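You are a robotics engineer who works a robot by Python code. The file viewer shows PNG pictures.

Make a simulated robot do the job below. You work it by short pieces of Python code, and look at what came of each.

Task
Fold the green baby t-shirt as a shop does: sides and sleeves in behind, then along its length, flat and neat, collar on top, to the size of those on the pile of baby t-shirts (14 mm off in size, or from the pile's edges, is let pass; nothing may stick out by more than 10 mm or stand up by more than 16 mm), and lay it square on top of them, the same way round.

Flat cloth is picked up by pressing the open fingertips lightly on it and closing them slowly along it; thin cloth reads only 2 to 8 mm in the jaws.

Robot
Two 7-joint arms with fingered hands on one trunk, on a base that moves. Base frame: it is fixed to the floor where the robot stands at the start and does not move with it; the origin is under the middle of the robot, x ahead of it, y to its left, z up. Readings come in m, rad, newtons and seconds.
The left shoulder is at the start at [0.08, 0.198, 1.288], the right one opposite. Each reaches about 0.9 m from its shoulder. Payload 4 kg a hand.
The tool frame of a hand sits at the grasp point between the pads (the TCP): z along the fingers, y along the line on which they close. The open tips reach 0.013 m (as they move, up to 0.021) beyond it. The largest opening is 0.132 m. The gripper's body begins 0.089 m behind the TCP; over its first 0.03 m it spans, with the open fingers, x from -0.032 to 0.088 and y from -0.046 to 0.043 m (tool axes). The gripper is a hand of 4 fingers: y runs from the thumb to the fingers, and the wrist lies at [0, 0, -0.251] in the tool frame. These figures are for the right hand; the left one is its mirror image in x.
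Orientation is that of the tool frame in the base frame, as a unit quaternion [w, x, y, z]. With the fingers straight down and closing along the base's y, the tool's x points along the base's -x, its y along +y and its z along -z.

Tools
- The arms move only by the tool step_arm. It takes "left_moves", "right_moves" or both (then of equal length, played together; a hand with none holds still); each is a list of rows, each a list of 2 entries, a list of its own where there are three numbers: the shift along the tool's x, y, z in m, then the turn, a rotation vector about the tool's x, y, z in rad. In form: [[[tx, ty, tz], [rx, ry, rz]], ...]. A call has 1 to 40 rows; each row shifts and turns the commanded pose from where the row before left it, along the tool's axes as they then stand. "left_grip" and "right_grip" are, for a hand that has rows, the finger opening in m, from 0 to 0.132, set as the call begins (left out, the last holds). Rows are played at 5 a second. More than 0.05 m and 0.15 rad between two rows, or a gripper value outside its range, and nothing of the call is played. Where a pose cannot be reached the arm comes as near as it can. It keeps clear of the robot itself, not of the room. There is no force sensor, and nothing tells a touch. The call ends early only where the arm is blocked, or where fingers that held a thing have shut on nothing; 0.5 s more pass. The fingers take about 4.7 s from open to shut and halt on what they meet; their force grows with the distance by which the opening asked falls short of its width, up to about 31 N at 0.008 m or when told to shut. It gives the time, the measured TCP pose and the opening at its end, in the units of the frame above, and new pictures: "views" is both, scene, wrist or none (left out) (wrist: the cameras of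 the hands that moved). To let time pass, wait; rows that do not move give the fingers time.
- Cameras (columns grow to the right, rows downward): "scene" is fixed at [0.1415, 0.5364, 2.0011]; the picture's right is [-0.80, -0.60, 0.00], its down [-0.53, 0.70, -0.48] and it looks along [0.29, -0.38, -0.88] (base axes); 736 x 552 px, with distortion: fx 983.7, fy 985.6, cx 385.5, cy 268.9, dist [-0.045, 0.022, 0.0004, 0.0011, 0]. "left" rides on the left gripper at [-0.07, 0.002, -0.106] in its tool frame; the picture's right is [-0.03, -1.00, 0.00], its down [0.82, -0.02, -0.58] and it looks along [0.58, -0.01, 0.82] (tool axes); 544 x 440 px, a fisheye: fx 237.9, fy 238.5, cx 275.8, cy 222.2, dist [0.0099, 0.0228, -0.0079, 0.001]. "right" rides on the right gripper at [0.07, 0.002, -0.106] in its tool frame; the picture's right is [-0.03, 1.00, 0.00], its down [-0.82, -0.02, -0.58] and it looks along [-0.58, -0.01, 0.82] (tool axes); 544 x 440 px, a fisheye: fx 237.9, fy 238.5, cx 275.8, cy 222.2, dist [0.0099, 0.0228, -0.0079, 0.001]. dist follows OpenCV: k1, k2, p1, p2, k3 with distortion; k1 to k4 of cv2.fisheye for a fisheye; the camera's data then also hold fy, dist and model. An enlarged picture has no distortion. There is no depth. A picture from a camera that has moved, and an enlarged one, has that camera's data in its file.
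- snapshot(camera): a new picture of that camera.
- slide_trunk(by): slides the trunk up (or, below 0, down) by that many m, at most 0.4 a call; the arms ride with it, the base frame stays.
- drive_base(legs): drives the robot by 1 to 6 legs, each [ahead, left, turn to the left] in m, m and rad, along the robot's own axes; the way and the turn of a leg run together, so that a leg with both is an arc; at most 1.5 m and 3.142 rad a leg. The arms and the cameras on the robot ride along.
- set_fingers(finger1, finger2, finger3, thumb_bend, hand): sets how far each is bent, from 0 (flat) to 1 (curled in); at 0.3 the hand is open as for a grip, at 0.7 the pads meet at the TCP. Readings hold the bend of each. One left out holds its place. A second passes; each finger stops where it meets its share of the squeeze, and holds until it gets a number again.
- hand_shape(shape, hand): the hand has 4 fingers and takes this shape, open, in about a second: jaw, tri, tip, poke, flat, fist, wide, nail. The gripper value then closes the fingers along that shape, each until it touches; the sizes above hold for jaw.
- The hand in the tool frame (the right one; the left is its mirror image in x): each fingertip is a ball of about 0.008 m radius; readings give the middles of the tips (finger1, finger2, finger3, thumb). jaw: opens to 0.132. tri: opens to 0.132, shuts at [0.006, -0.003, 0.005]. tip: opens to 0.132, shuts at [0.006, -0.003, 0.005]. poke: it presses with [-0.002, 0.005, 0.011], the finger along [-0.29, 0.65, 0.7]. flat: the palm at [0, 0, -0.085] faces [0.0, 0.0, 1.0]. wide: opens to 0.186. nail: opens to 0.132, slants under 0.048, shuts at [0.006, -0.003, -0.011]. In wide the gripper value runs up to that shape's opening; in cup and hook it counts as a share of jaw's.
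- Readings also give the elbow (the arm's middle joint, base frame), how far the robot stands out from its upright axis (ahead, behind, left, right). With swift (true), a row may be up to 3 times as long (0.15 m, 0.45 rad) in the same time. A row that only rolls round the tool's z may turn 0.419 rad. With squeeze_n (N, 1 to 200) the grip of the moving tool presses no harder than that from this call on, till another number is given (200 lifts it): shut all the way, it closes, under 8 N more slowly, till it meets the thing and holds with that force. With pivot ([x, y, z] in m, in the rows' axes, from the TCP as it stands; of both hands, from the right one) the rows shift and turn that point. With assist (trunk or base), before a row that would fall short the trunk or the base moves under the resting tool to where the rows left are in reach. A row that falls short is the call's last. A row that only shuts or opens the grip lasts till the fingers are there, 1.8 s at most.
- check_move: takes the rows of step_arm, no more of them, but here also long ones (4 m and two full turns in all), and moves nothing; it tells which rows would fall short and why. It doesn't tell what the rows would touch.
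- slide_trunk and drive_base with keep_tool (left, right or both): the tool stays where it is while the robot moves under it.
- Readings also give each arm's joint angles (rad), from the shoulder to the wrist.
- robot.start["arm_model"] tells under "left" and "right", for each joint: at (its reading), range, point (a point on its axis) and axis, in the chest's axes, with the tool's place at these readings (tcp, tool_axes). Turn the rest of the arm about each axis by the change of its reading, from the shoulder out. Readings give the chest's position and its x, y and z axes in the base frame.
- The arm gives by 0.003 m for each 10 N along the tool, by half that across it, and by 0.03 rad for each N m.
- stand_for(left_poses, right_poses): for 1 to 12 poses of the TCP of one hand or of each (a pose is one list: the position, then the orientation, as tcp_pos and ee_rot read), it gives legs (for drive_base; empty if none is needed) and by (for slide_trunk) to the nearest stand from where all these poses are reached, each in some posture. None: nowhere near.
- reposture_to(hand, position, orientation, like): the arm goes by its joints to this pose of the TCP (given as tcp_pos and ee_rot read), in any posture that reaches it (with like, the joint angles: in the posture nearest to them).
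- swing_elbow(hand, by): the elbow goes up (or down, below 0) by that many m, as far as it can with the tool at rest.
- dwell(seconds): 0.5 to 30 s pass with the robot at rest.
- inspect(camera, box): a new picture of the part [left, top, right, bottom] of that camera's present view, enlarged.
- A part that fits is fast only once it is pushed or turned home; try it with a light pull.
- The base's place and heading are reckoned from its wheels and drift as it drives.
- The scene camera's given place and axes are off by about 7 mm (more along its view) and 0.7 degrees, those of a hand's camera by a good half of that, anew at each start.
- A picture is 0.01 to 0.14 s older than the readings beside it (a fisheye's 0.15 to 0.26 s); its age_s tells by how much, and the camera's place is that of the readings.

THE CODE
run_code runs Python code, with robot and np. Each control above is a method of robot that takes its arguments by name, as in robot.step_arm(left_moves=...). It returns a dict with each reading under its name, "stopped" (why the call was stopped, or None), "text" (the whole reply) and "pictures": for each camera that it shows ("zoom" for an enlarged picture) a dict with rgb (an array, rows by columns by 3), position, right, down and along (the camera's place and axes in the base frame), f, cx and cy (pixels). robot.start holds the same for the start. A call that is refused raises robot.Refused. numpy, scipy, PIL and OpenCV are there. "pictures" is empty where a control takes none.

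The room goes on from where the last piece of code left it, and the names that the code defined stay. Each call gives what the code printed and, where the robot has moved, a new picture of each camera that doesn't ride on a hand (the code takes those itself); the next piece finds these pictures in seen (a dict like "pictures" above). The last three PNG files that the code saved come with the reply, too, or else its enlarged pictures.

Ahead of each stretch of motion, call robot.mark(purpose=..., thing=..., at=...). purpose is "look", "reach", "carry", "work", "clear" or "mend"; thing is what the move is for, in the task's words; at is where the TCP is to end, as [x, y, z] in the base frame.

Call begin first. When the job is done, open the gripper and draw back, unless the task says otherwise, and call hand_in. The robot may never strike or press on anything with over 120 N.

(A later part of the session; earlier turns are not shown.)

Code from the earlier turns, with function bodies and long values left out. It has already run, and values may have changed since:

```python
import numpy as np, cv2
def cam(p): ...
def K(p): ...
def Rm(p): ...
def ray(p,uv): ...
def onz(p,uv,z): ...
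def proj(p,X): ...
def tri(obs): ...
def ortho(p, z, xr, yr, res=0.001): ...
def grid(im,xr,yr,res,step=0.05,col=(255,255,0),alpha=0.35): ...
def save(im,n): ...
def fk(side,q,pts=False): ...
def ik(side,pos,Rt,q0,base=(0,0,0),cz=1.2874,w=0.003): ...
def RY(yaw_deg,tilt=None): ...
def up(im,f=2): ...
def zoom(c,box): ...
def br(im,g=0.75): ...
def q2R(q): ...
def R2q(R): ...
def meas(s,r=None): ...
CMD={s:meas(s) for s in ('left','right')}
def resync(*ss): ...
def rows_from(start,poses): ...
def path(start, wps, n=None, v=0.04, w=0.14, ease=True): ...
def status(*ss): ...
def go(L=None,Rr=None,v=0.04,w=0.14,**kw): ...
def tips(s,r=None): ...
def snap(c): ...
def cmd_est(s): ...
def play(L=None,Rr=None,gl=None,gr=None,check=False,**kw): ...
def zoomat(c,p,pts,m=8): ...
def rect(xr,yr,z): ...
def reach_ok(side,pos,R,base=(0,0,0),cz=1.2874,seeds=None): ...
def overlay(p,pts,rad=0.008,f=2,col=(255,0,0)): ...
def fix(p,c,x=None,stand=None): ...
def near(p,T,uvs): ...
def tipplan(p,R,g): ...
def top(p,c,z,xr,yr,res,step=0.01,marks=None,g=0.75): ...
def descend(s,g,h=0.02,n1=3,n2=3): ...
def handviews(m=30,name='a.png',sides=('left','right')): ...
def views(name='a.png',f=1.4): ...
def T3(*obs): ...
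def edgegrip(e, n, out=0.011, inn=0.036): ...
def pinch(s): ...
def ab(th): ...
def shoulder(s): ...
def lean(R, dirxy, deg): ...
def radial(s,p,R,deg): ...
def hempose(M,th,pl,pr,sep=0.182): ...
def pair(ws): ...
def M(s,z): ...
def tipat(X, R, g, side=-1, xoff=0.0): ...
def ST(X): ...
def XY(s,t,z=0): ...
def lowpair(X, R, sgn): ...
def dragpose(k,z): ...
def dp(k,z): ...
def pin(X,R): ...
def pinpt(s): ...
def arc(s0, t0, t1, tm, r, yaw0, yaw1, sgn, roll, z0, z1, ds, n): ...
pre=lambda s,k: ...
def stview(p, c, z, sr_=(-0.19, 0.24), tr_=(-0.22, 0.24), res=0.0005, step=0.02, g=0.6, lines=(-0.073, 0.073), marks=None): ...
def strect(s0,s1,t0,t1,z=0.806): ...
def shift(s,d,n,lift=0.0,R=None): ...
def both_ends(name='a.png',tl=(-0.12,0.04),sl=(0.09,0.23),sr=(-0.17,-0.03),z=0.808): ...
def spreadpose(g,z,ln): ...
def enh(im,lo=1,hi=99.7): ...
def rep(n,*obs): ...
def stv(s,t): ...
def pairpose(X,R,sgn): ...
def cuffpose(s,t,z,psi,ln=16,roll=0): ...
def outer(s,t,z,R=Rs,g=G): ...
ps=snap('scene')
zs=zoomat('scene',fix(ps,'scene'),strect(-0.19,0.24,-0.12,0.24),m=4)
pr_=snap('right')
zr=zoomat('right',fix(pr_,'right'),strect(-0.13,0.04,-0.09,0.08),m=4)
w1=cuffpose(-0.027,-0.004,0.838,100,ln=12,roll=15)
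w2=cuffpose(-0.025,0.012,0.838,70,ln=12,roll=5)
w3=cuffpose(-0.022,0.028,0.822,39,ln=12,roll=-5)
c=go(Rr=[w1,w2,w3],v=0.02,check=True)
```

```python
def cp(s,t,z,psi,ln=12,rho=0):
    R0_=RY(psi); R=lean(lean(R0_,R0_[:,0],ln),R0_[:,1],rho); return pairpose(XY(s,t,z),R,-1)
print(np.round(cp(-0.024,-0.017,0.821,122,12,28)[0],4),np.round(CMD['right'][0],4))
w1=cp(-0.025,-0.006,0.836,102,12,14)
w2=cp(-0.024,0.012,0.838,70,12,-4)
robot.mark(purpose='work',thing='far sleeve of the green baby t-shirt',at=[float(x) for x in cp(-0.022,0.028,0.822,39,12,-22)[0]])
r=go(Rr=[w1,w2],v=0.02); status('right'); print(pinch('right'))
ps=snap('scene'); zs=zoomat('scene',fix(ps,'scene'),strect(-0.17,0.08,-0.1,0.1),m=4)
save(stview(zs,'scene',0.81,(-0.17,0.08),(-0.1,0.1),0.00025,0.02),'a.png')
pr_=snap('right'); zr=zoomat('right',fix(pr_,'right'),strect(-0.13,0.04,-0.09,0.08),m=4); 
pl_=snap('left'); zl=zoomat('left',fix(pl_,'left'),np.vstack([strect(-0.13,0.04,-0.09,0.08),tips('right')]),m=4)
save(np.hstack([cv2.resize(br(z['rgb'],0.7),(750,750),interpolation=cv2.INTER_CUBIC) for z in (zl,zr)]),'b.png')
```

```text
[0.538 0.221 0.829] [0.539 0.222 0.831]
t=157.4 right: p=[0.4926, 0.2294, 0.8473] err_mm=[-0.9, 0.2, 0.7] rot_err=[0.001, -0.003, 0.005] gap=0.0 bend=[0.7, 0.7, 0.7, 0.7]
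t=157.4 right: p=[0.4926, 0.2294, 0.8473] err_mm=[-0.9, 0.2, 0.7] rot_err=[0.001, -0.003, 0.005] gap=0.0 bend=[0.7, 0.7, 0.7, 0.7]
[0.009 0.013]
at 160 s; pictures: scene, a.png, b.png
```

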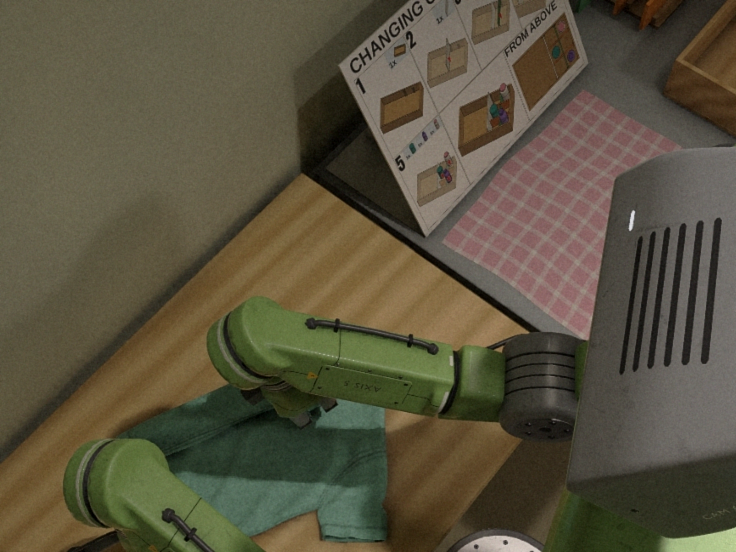

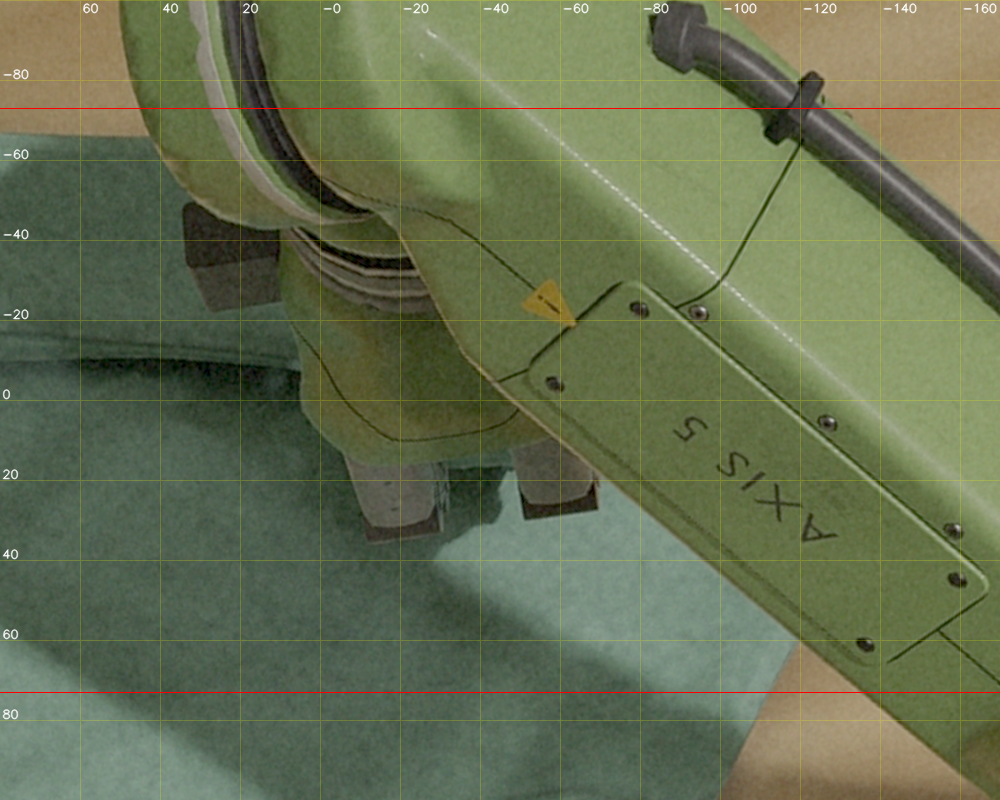

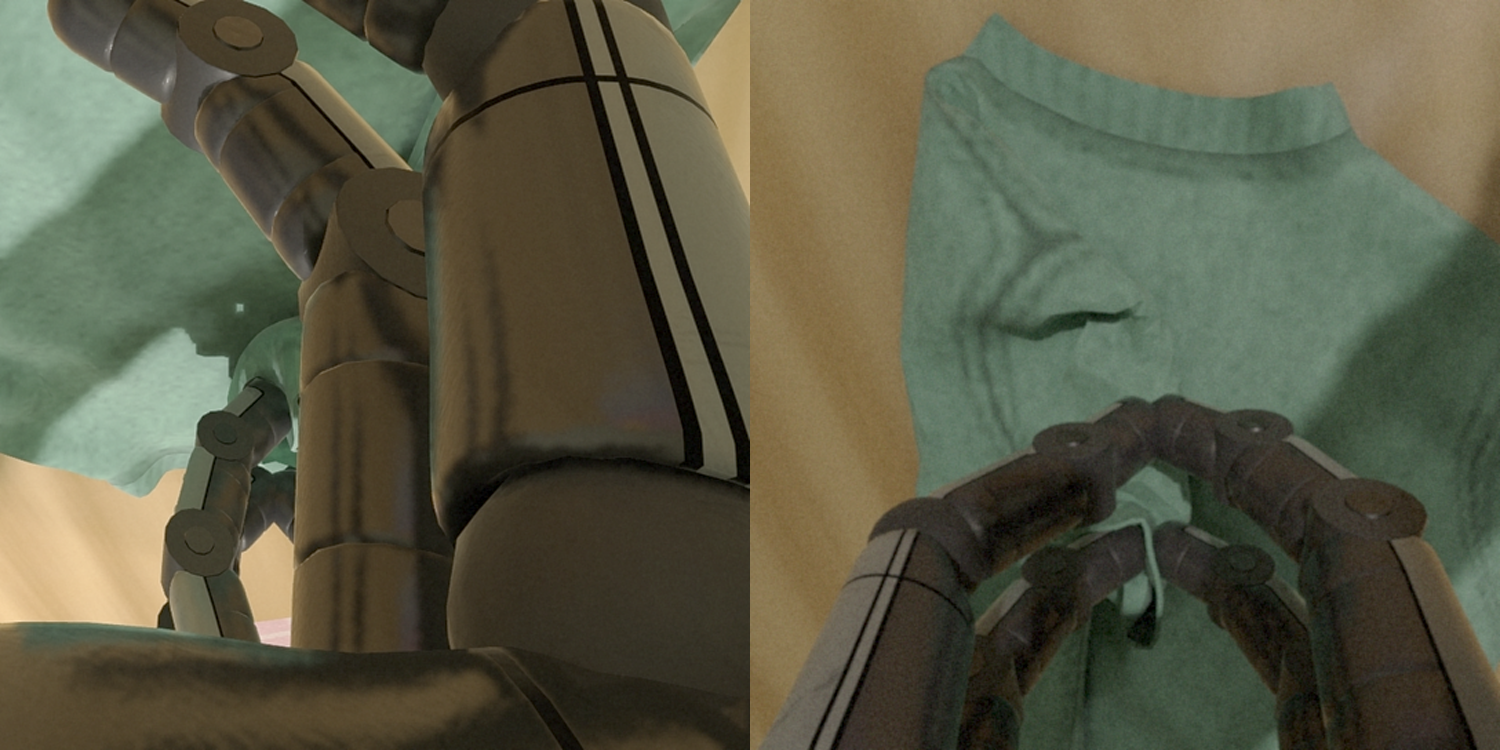

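```python
pr_=snap('right'); zr=zoomat('right',fix(pr_,'right'),tips('right'),m=35)
z2=zoomat('right',fix(pr_,'right'),strect(-0.16,0.1,-0.1,0.08),m=2)
save(cv2.resize(br(zr['rgb'],0.6),(1000,1000),interpolation=cv2.INTER_CUBIC),'a.png')
save(stview(z2,'right',0.808,(-0.16,0.1),(-0.1,0.08),0.00025,0.01),'b.png')
ps=snap('scene'); zs=zoomat('scene',fix(ps,'scene'),strect(-0.19,0.24,-0.12,0.24),m=4)
save(stview(zs,'scene',0.806,(-0.19,0.24),(-0.12,0.24),0.0004,0.02),'c.png')
```

```text
at 164 s; pictures: a.png, b.png, c.png
```

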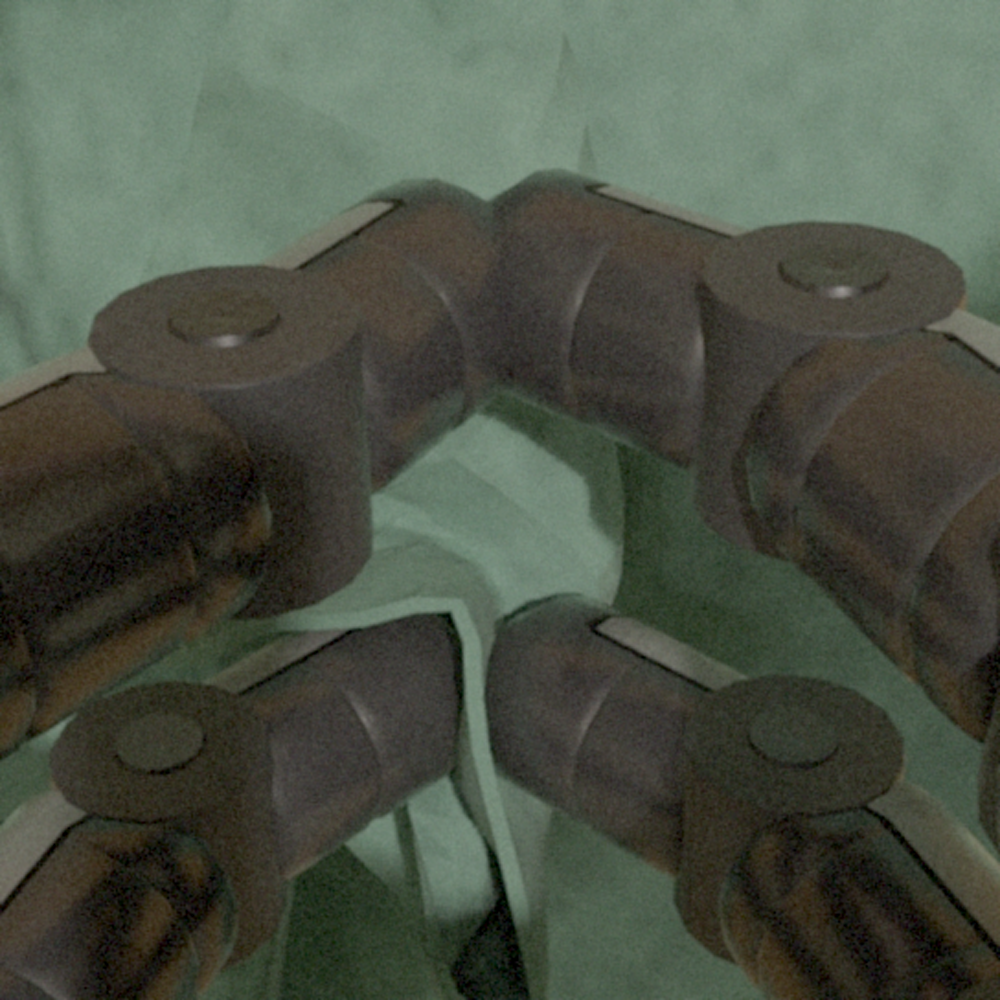

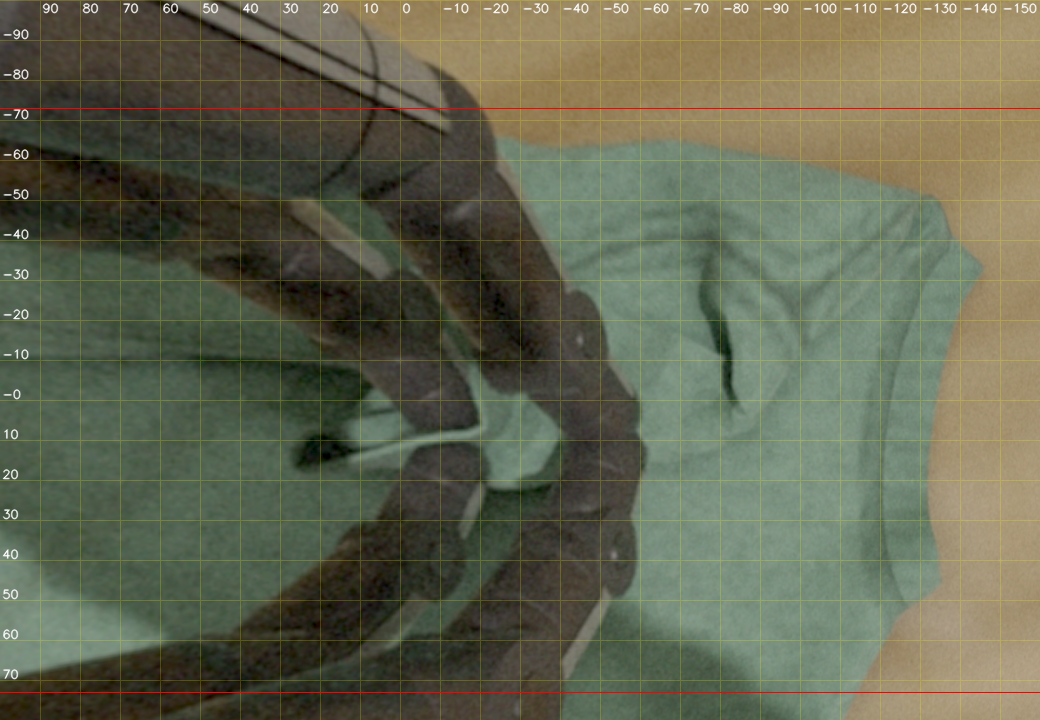

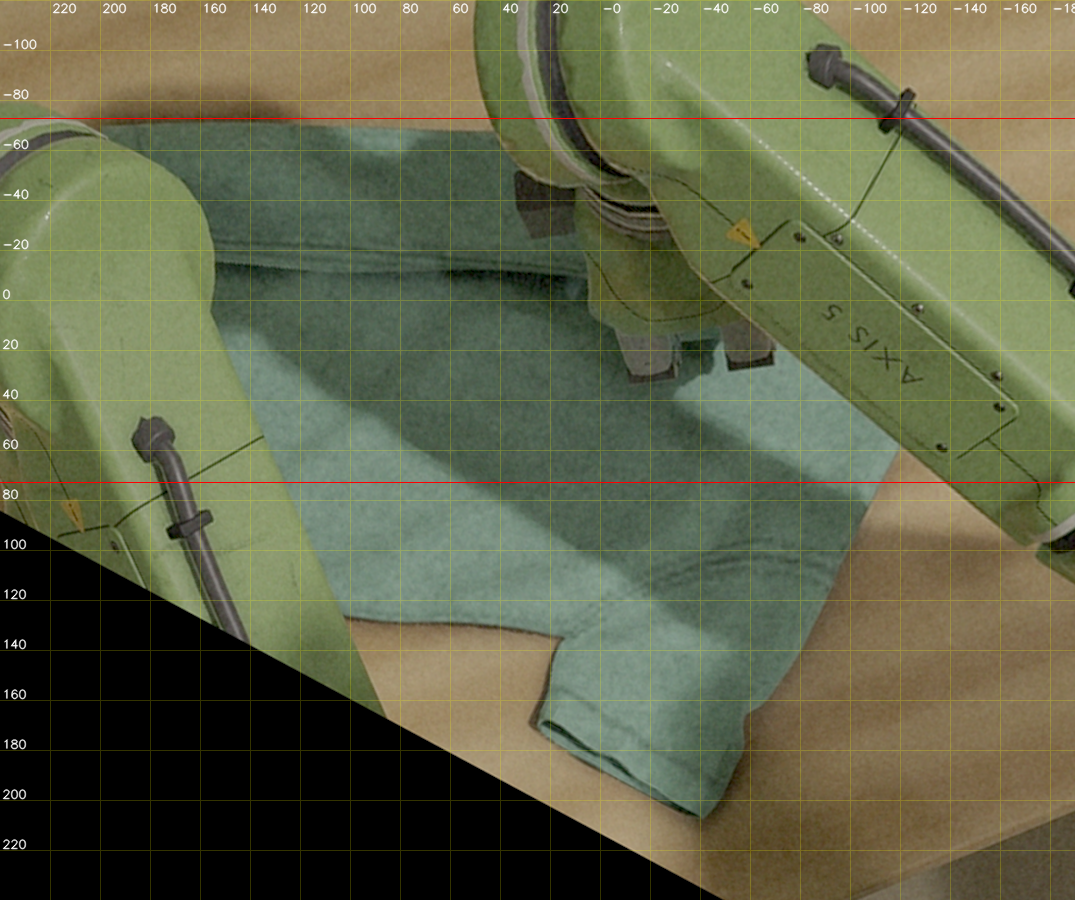

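```python
robot.mark(purpose='mend',thing='far sleeve of the green baby t-shirt',at=[float(x) for x in CMD['right'][0]])
S=robot.set_fingers(finger1=0.55,thumb_bend=0.4,hand='right'); status('right'); print(pinch('right'), np.round(S['right_fingertips'],3))
pr_=snap('right'); zr=zoomat('right',fix(pr_,'right'),tips('right'),m=35)
save(cv2.resize(br(zr['rgb'],0.6),(1000,1000),interpolation=cv2.INTER_CUBIC),'a.png')
```

```text
t=166.0 right: p=[0.4931, 0.2294, 0.8468] err_mm=[-0.4, 0.2, 0.2] rot_err=[-0.001, 0.003, -0.0] gap=0.0741 bend=[0.56, 0.7, 0.69, 0.42]
[0.089 0.015] [[ 0.018  0.032  0.006]
 [-0.018  0.007  0.008]
 [-0.018 -0.008  0.008]
 [ 0.018 -0.057  0.007]]
at 166 s; pictures: scene, a.png
```

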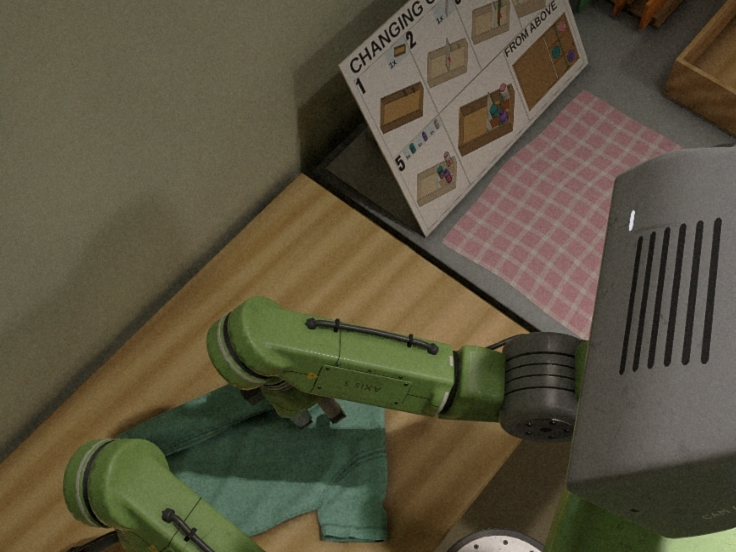

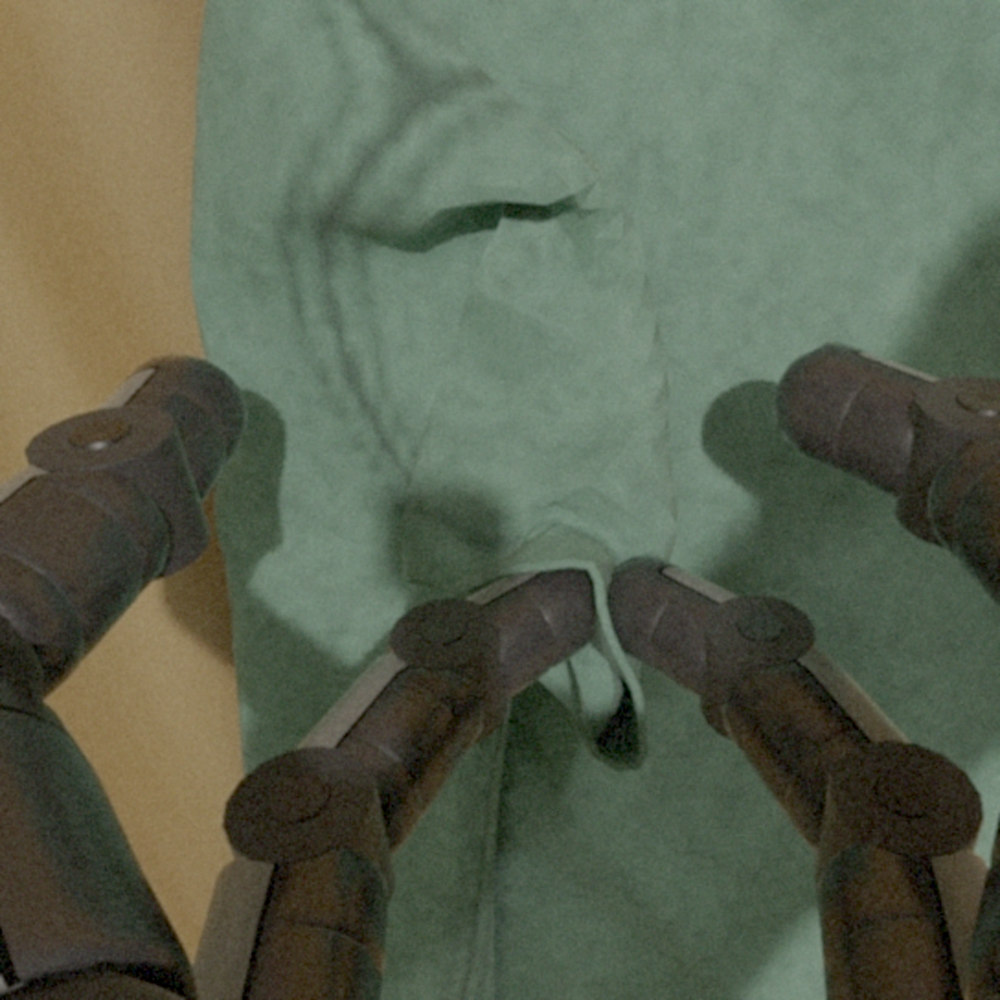

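```python
zr0=zr; q0=fix(zr0,'right'); k=zr0['rgb'].shape[0]/1000
P0=tips('right')[1:3].mean(0); print('pinch',ST(P0),P0[2])
for nm,uv in (('tip',(405,585)),('edge',(412,470)),('kink',(500,220)),('bend',(592,565))):
    print(nm,[(z,np.round(ST(onz(q0,np.array(uv)*k,z)),3).tolist(),round(float(np.linalg.norm(onz(q0,np.array(uv)*k,z)-P0)),3)) for z in (0.815,0.825,0.835,0.845)])
w=cp(-0.024,0.010,0.838,140,6,0)
print(go(Rr=[w],v=0.02,check=True)['text'])
```

```text
pinch [-0.025  0.012] 0.835629034452539
tip [(0.815, [[-0.016, -0.027]], 0.045), (0.825, [[-0.021, -0.024]], 0.037), (0.835, [[-0.026, -0.021]], 0.033), (0.845, [[-0.03, -0.018]], 0.032)]
edge [(0.815, [[-0.038, -0.025]], 0.044), (0.825, [[-0.042, -0.022]], 0.039), (0.835, [[-0.045, -0.019]], 0.037), (0.845, [[-0.049, -0.017]], 0.038)]
kink [(0.815, [[-0.081, -0.01]], 0.064), (0.825, [[-0.081, -0.008]], 0.061), (0.835, [[-0.082, -0.006]], 0.06), (0.845, [[-0.083, -0.004]], 0.061)]
bend [(0.815, [[-0.023, 0.008]], 0.021), (0.825, [[-0.027, 0.008]], 0.011), (0.835, [[-0.032, 0.009]], 0.008), (0.845, [[-0.036, 0.01]], 0.015)]
every row is in reach
right fingertips at the last pose, as now bent (base frame): [[0.507, 0.196, 0.842], [0.497, 0.238, 0.836], [0.506, 0.249, 0.835], [0.565, 0.265, 0.842]]
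at 166 s; pictures: scene
```

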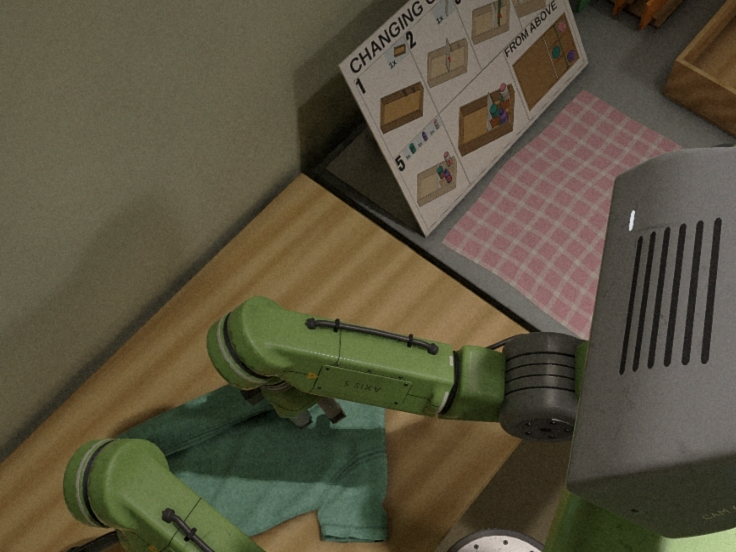

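```python
w=cp(-0.024,0.012,0.836,138,2,0)
robot.mark(purpose='mend',thing='far sleeve of the green baby t-shirt',at=[float(x) for x in w[0]])
r=go(Rr=[w],v=0.02); print(pinch('right'), np.round(ST(tips('right')),3), np.round(tips('right')[:,2],3))
pr_=snap('right'); zr=zoomat('right',fix(pr_,'right'),tips('right'),m=35)
save(cv2.resize(br(zr['rgb'],0.6),(1000,1000),interpolation=cv2.INTER_CUBIC),'a.png')
```

```text
t=168.7 right: p=[0.5128, 0.2326, 0.8417] err_mm=[-0.1, -0.0, 0.1] rot_err=[-0.001, 0.003, 0.003] gap=0.0754 bend=[0.55, 0.7, 0.69, 0.42]
[0.091 0.015] [[-0.067 -0.013]
 [-0.031  0.014]
 [-0.017  0.01 ]
 [ 0.02  -0.039]] [0.838 0.835 0.834 0.837]
at 170 s; pictures: scene, a.png
```

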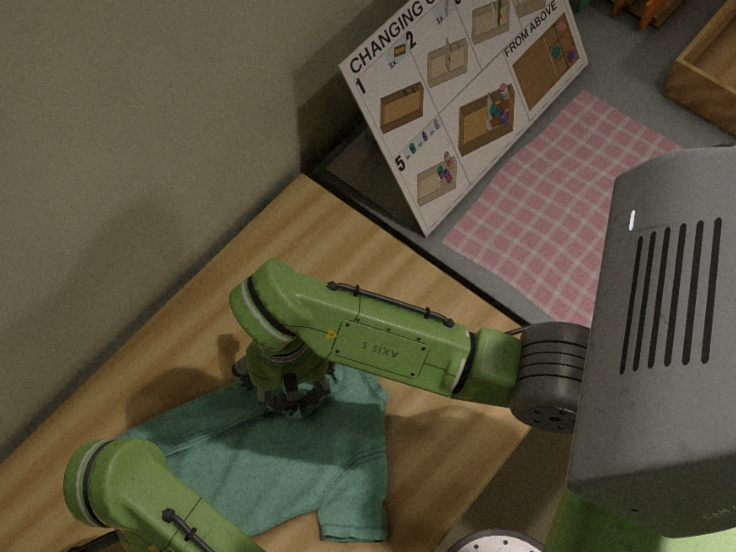

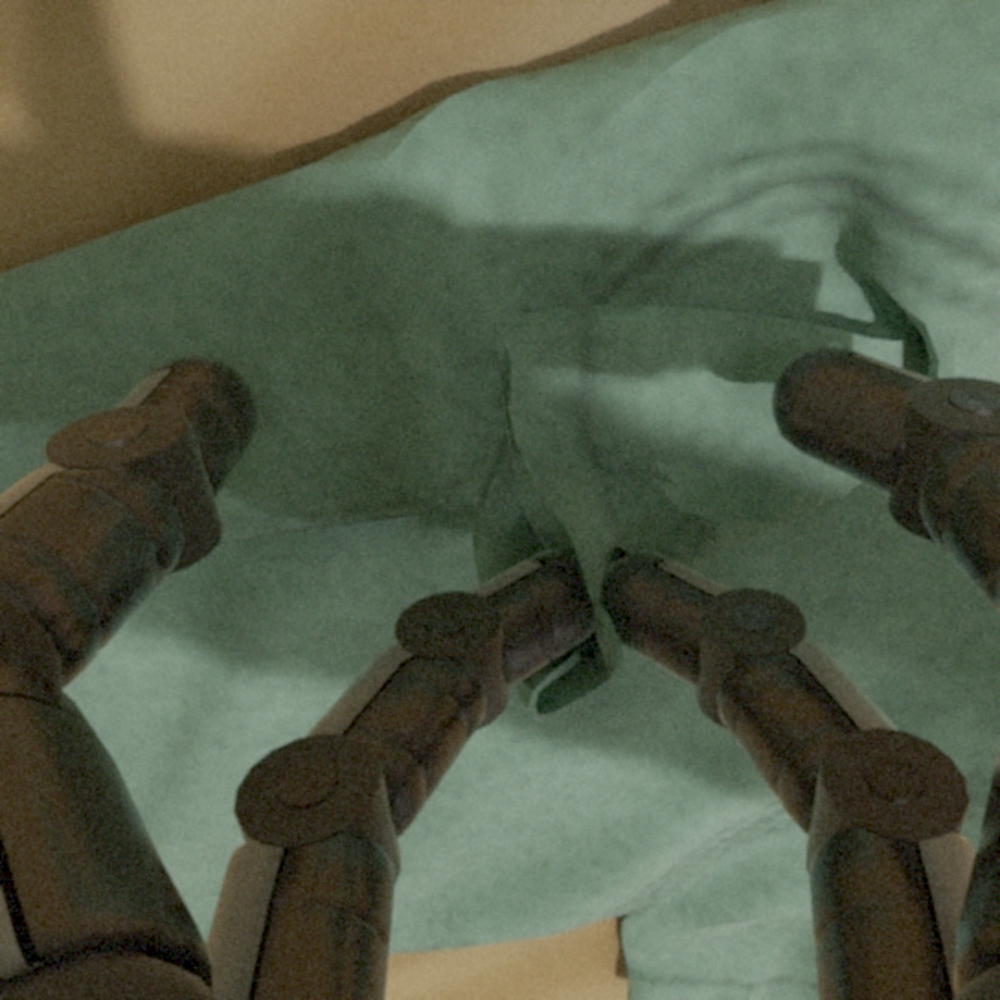

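```python
q1=fix(zr,'right'); k1=zr['rgb'].shape[0]/1000
for nm,u0,u1 in (('tip',(405,585),(510,312)),('kink',(500,220),(905,340))):
    X,e=tri([(q0,np.array(u0)*k),(q1,np.array(u1)*k1)]); print(nm,np.round(ST(X),4),round(X[2],4),np.round(e,4))
for nm,uv in (('tip',(510,312)),('cuffmid',(512,430)),('edge1',(600,305)),('edge2',(720,308))):
    print(nm,[(z,np.round(ST(onz(q1,np.array(uv)*k1,z)),3).tolist()) for z in (0.815,0.825,0.835)])
p,R=meas('right'); pts=np.array([p+R@np.array([0.018,y,0.006+dz]) for y in (-0.008,0.008) for dz in (0,0.008,0.016)])
print(proj(q1,pts)/k1, np.round(ST(pts),3), np.round(pts[:,2],3))
z3=zoomat('right',fix(pr_,'right'),np.array([p+R@np.array([x,y,0.012]) for x in (-0.02,0.035) for y in (-0.03,0.035)]),m=2)
save(cv2.resize(enh(z3['rgb']),(1000,1000),interpolation=cv2.INTER_CUBIC),'a.png')
ps=snap('scene'); zs=zoomat('scene',fix(ps,'scene'),strect(-0.1,0.04,-0.07,0.06),m=4); save(br(zs['rgb'],0.55),'b.png')
```

```text
tip [-0.018 -0.03 ] 0.8106 [0.005 0.005]
kink [-0.081 -0.01 ] 0.8165 [0. 0.]
tip [(0.815, [[-0.024, -0.033]]), (0.825, [[-0.026, -0.036]]), (0.835, [[-0.028, -0.039]])]
cuffmid [(0.815, [[-0.016, -0.014]]), (0.825, [[-0.019, -0.019]]), (0.835, [[-0.022, -0.023]])]
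edge1 [(0.815, [[-0.038, -0.03]]), (0.825, [[-0.039, -0.033]]), (0.835, [[-0.04, -0.036]])]
edge2 [(0.815, [[-0.055, -0.023]]), (0.825, [[-0.055, -0.027]]), (0.835, [[-0.055, -0.03]])]
[[543.397 410.766]
 [546.641 386.781]
 [549.585 365.024]
 [656.588 408.757]
 [654.314 384.827]
 [652.251 363.124]] [[-0.027 -0.025]
 [-0.027 -0.025]
 [-0.028 -0.025]
 [-0.043 -0.02 ]
 [-0.043 -0.02 ]
 [-0.043 -0.02 ]] [0.836 0.828 0.82  0.836 0.828 0.82 ]
at 172 s; pictures: a.png, b.png
```

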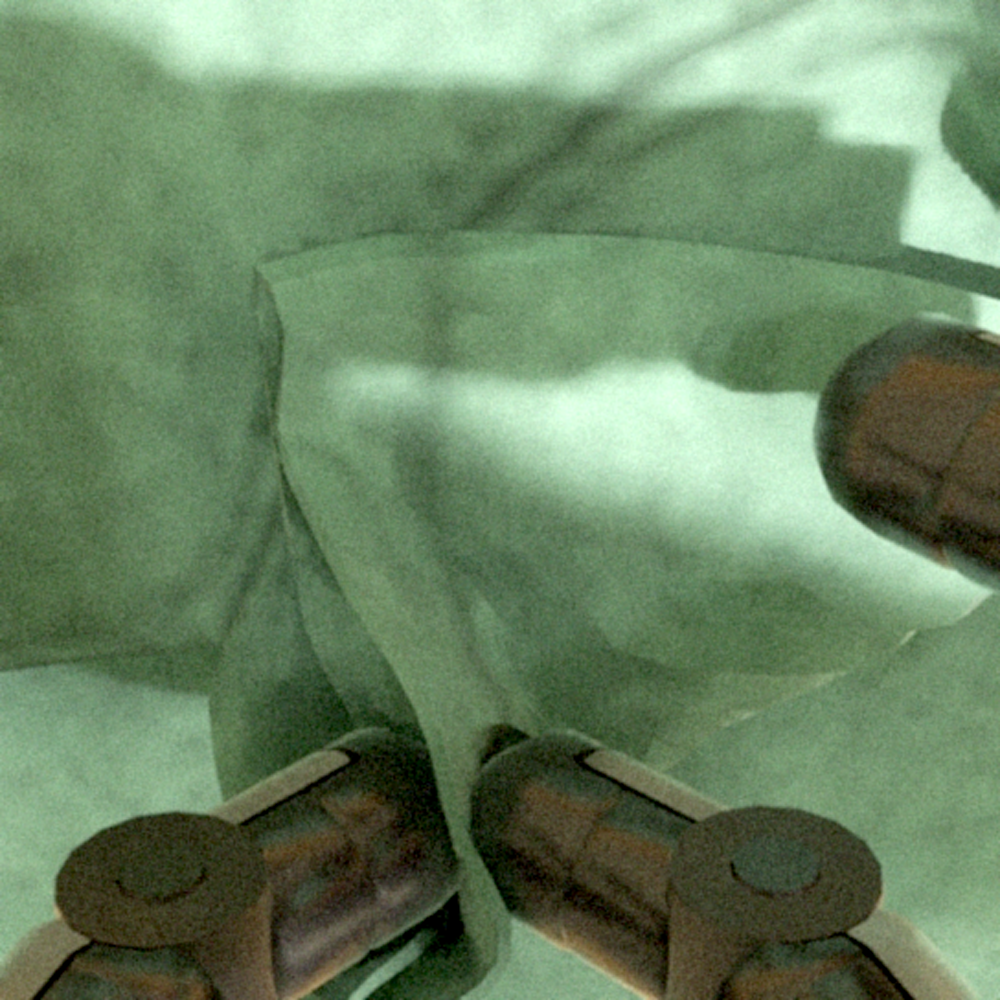

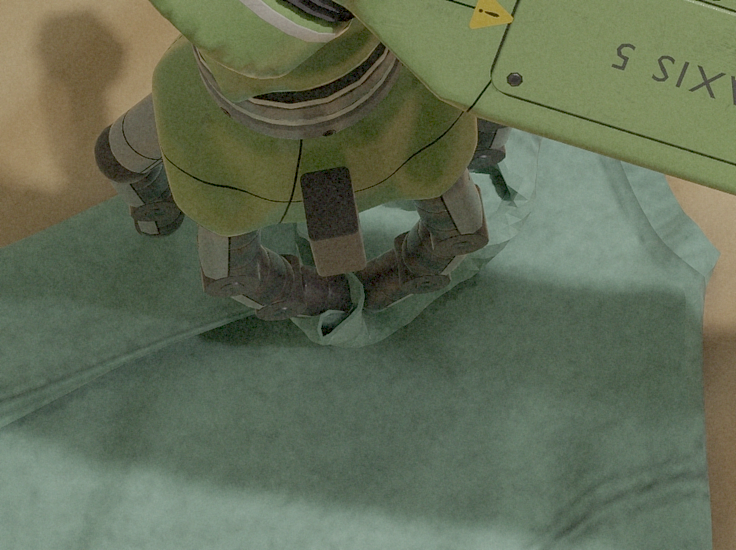

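```python
w=cp(-0.024,0.011,0.837,140,-14,24)
c=go(Rr=[w],v=0.02,check=True); print(c['text'])
p,R=w; pts=np.array([p+R@np.array([0.018,y,0.006]) for y in (-0.030,-0.008,0.008,0.027)]); print(np.round(ST(pts),3),np.round(pts[:,2],3))
if 'every row' in c['text']:
    robot.mark(purpose='mend',thing='far sleeve of the green baby t-shirt',at=[float(x) for x in w[0]])
    S=robot.set_fingers(finger1=0.59,thumb_bend=0.57,hand='right')
    r=go(Rr=[w],v=0.02); print(pinch('right'), np.round(ST(tips('right')),3), np.round(tips('right')[:,2],3))
    pr_=snap('right'); zr=zoomat('right',fix(pr_,'right'),tips('right'),m=35)
    save(cv2.resize(br(zr['rgb'],0.55),(1000,1000),interpolation=cv2.INTER_CUBIC),'a.png')
```

```text
every row is in reach
right fingertips at the last pose, as now bent (base frame): [[0.505, 0.196, 0.843], [0.496, 0.24, 0.838], [0.504, 0.25, 0.832], [0.559, 0.26, 0.806]]
[[-0.011 -0.029]
 [-0.03  -0.023]
 [-0.044 -0.019]
 [-0.061 -0.015]] [0.816 0.825 0.831 0.839]
t=174.7 right: p=[0.5149, 0.2334, 0.8382] err_mm=[-0.1, 1.1, 0.7] rot_err=[-0.003, 0.005, 0.004] gap=0.0422 bend=[0.59, 0.7, 0.7, 0.56]
[0.058 0.014] [[-0.059 -0.015]
 [-0.029  0.013]
 [-0.017  0.011]
 [-0.008 -0.029]] [0.841 0.84  0.833 0.817]
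at 175 s; pictures: scene, a.png
```

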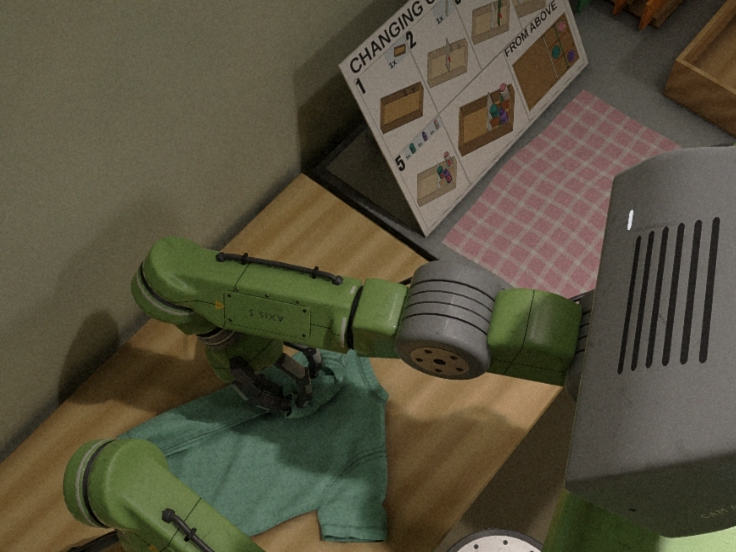

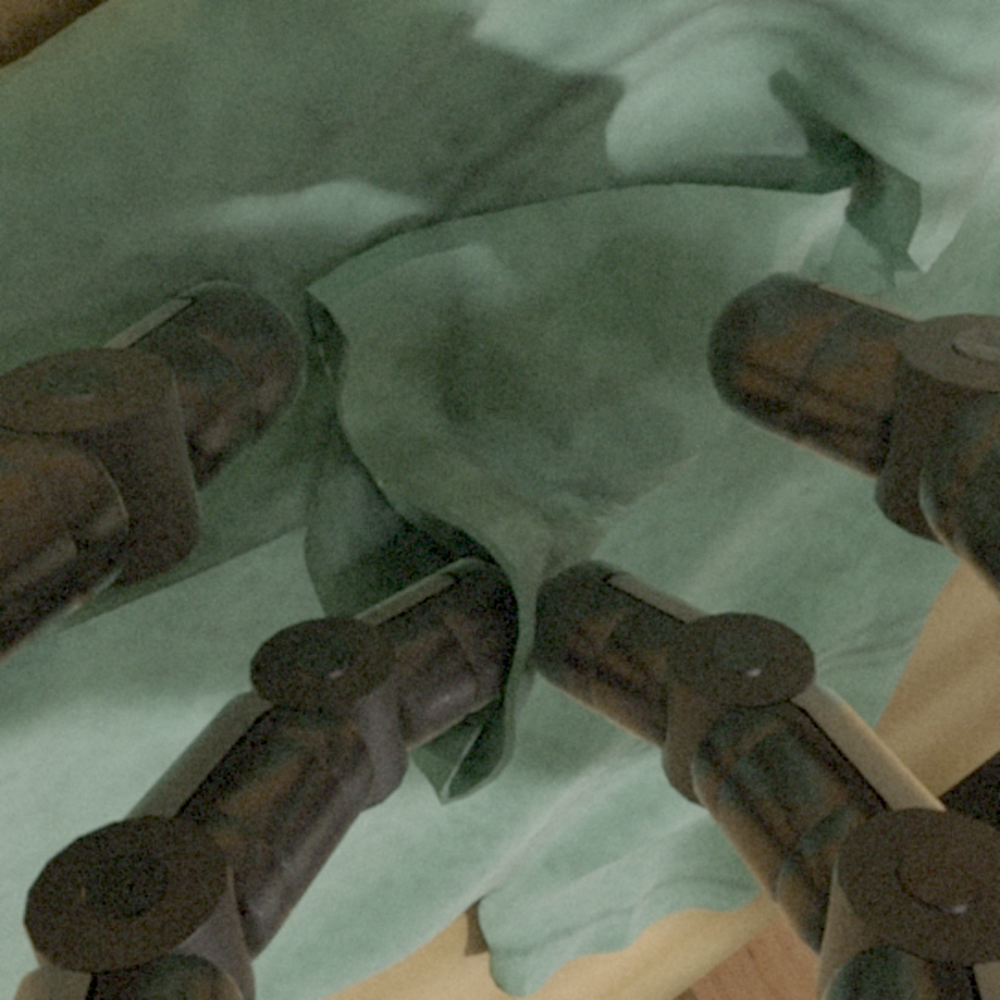

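```python
S=robot.set_fingers(finger1=0.73,thumb_bend=0.73,hand='right'); status('right')
print(pinch('right'), np.round(ST(tips('right')),3), np.round(tips('right')[:,2],3))
pr_=snap('right'); zr=zoomat('right',fix(pr_,'right'),tips('right'),m=55)
save(cv2.resize(br(zr['rgb'],0.55),(1000,1000),interpolation=cv2.INTER_CUBIC),'a.png')
ps=snap('scene'); zs=zoomat('scene',fix(ps,'scene'),strect(-0.1,0.04,-0.07,0.06),m=4); save(br(zs['rgb'],0.55),'b.png')
```

```text
t=176.2 right: p=[0.5151, 0.2333, 0.8376] err_mm=[0.1, 1.0, 0.1] rot_err=[-0.002, 0.002, 0.004] gap=0.0 bend=[0.71, 0.7, 0.7, 0.71]
[0.012 0.014] [[-0.042 -0.02 ]
 [-0.029  0.013]
 [-0.017  0.011]
 [-0.032 -0.023]] [0.833 0.839 0.832 0.828]
at 176 s; pictures: scene, a.png, b.png
```

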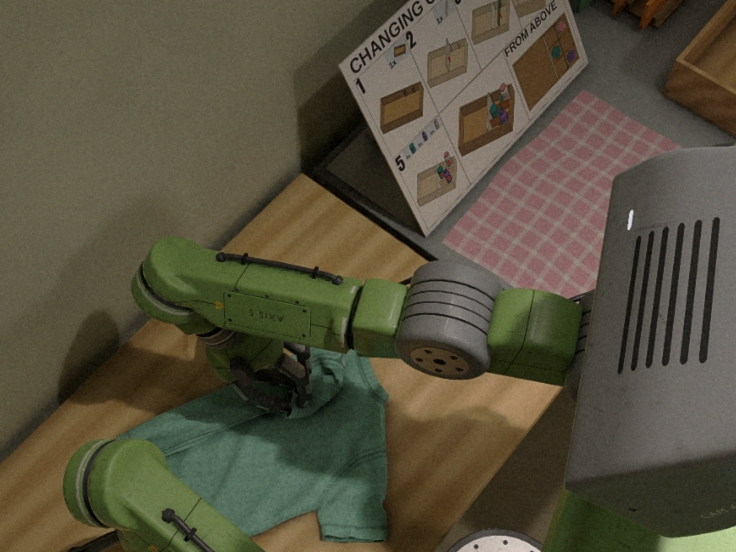

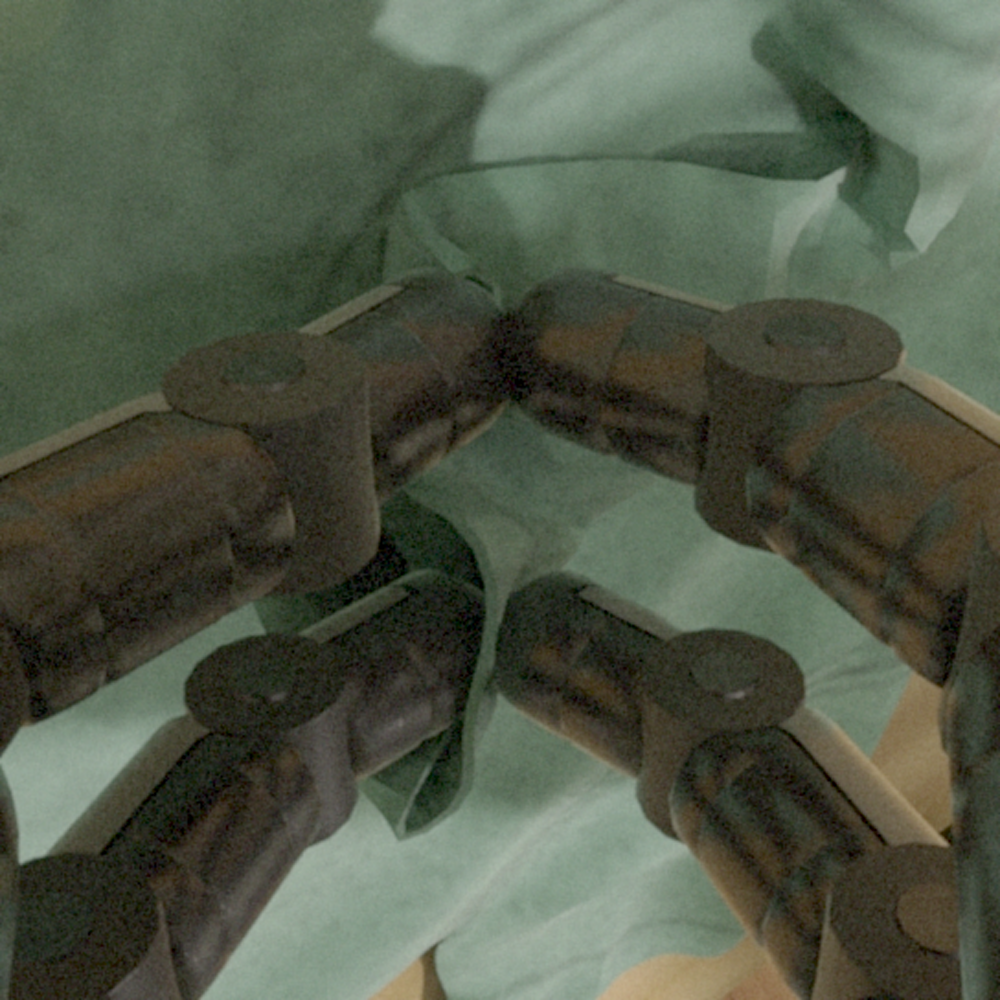

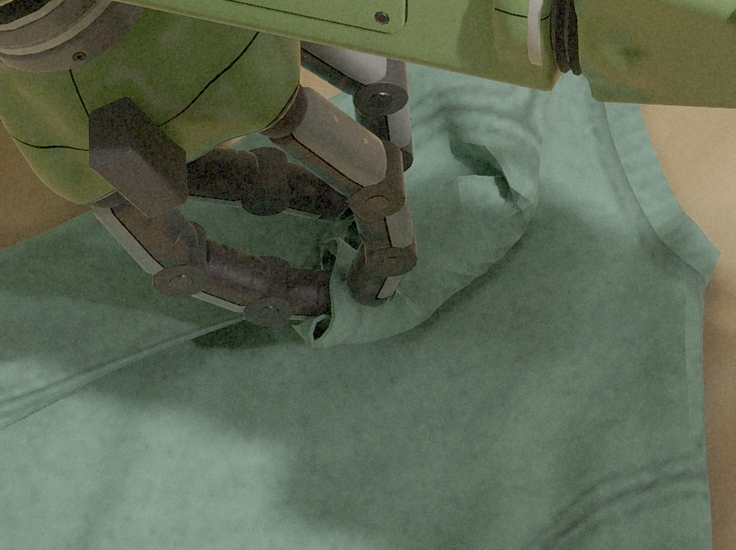

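```python
w=cp(-0.024,0.013,0.837,135,-14,8)
robot.mark(purpose='mend',thing='far sleeve of the green baby t-shirt',at=[float(x) for x in w[0]])
r=go(Rr=[w],v=0.02)
S=robot.set_fingers(finger1=0.66,thumb_bend=0.5,hand='right'); status('right')
print(pinch('right'), np.round(ST(tips('right')),3), np.round(tips('right')[:,2],3))
pr_=snap('right'); zr=zoomat('right',fix(pr_,'right'),tips('right'),m=40)
save(cv2.resize(br(zr['rgb'],0.55),(1000,1000),interpolation=cv2.INTER_CUBIC),'a.png')
save(stview(zr,'right',0.814,(-0.11,0.03),(-0.07,0.04),0.00015,0.01,g=0.55),'b.png')
```

```text
t=177.3 right: p=[0.5121, 0.2325, 0.8378] err_mm=[0.1, 0.7, 0.3] rot_err=[0.003, -0.001, 0.003] gap=0.0 bend=[0.71, 0.71, 0.7, 0.71]
t=178.4 right: p=[0.5121, 0.2325, 0.8379] err_mm=[0.1, 0.7, 0.4] rot_err=[0.003, 0.004, 0.003] gap=0.0403 bend=[0.66, 0.71, 0.7, 0.5]
[0.055 0.012] [[-0.05  -0.014]
 [-0.027  0.016]
 [-0.016  0.012]
 [ 0.001 -0.032]] [0.83  0.837 0.834 0.823]
at 178 s; pictures: scene, a.png, b.png
```

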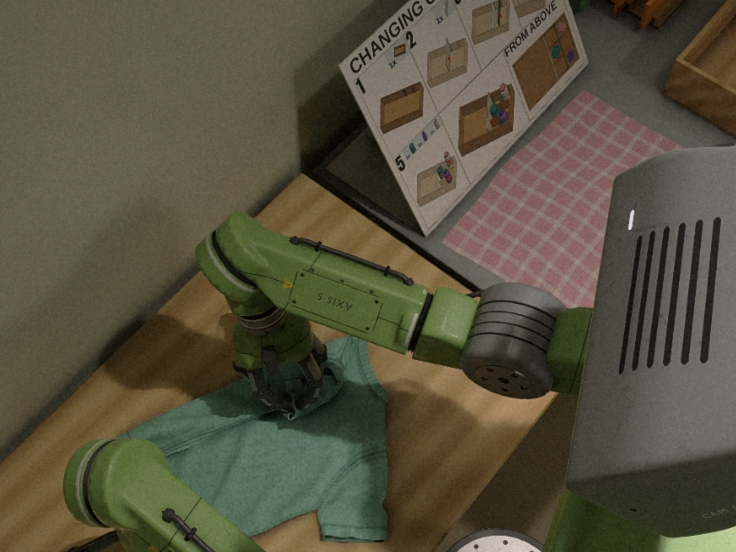

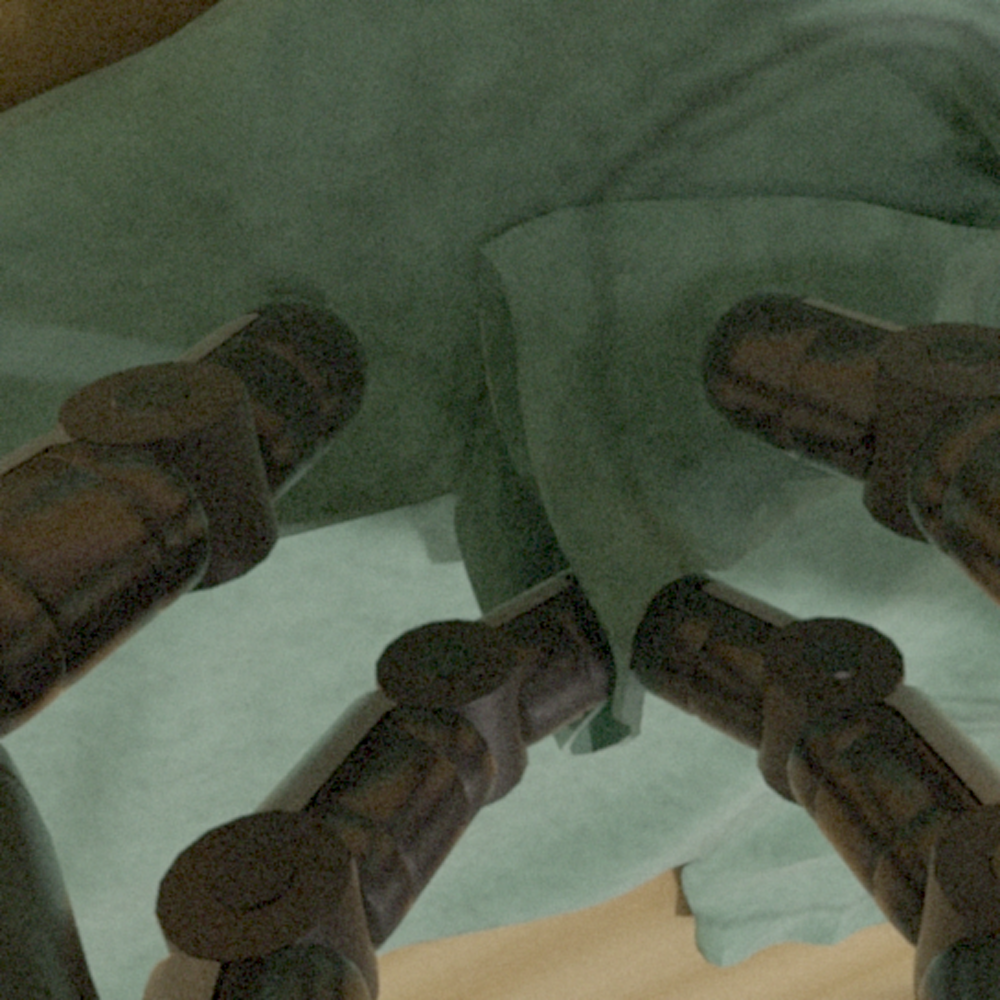

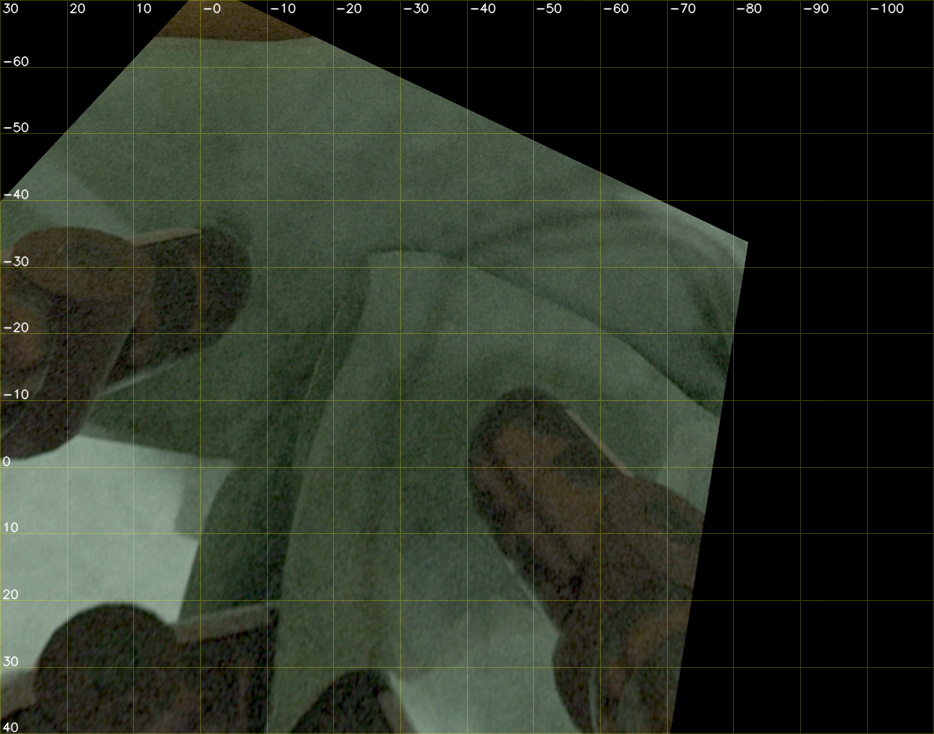

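```python
F=np.array(S['right_fingertips']); print(F)
w=cp(-0.023,0.014,0.8275,134,-24,-1)
p,R=w; T=p+F@R.T; print(np.round(ST(T),3),np.round(T[:,2],4))
Tc=p+R@np.array([0.018,-0.004,0.005]); print(ST(Tc),Tc[2])
print(go(Rr=[w],v=0.012,check=True)['text'])
```

```text
[[ 0.018  0.014  0.005]
 [-0.019  0.004  0.006]
 [-0.018 -0.008  0.007]
 [ 0.017 -0.041  0.005]]
[[-0.048 -0.011]
 [-0.026  0.016]
 [-0.015  0.012]
 [ 0.003 -0.031]] [0.812 0.827 0.826 0.814]
[-0.031 -0.018] 0.8129295206016096
every row is in reach
right fingertips at the last pose, as now bent (base frame): [[0.51, 0.213, 0.813], [0.495, 0.244, 0.827], [0.502, 0.252, 0.826], [0.55, 0.252, 0.814]]
at 178 s; pictures: scene
```

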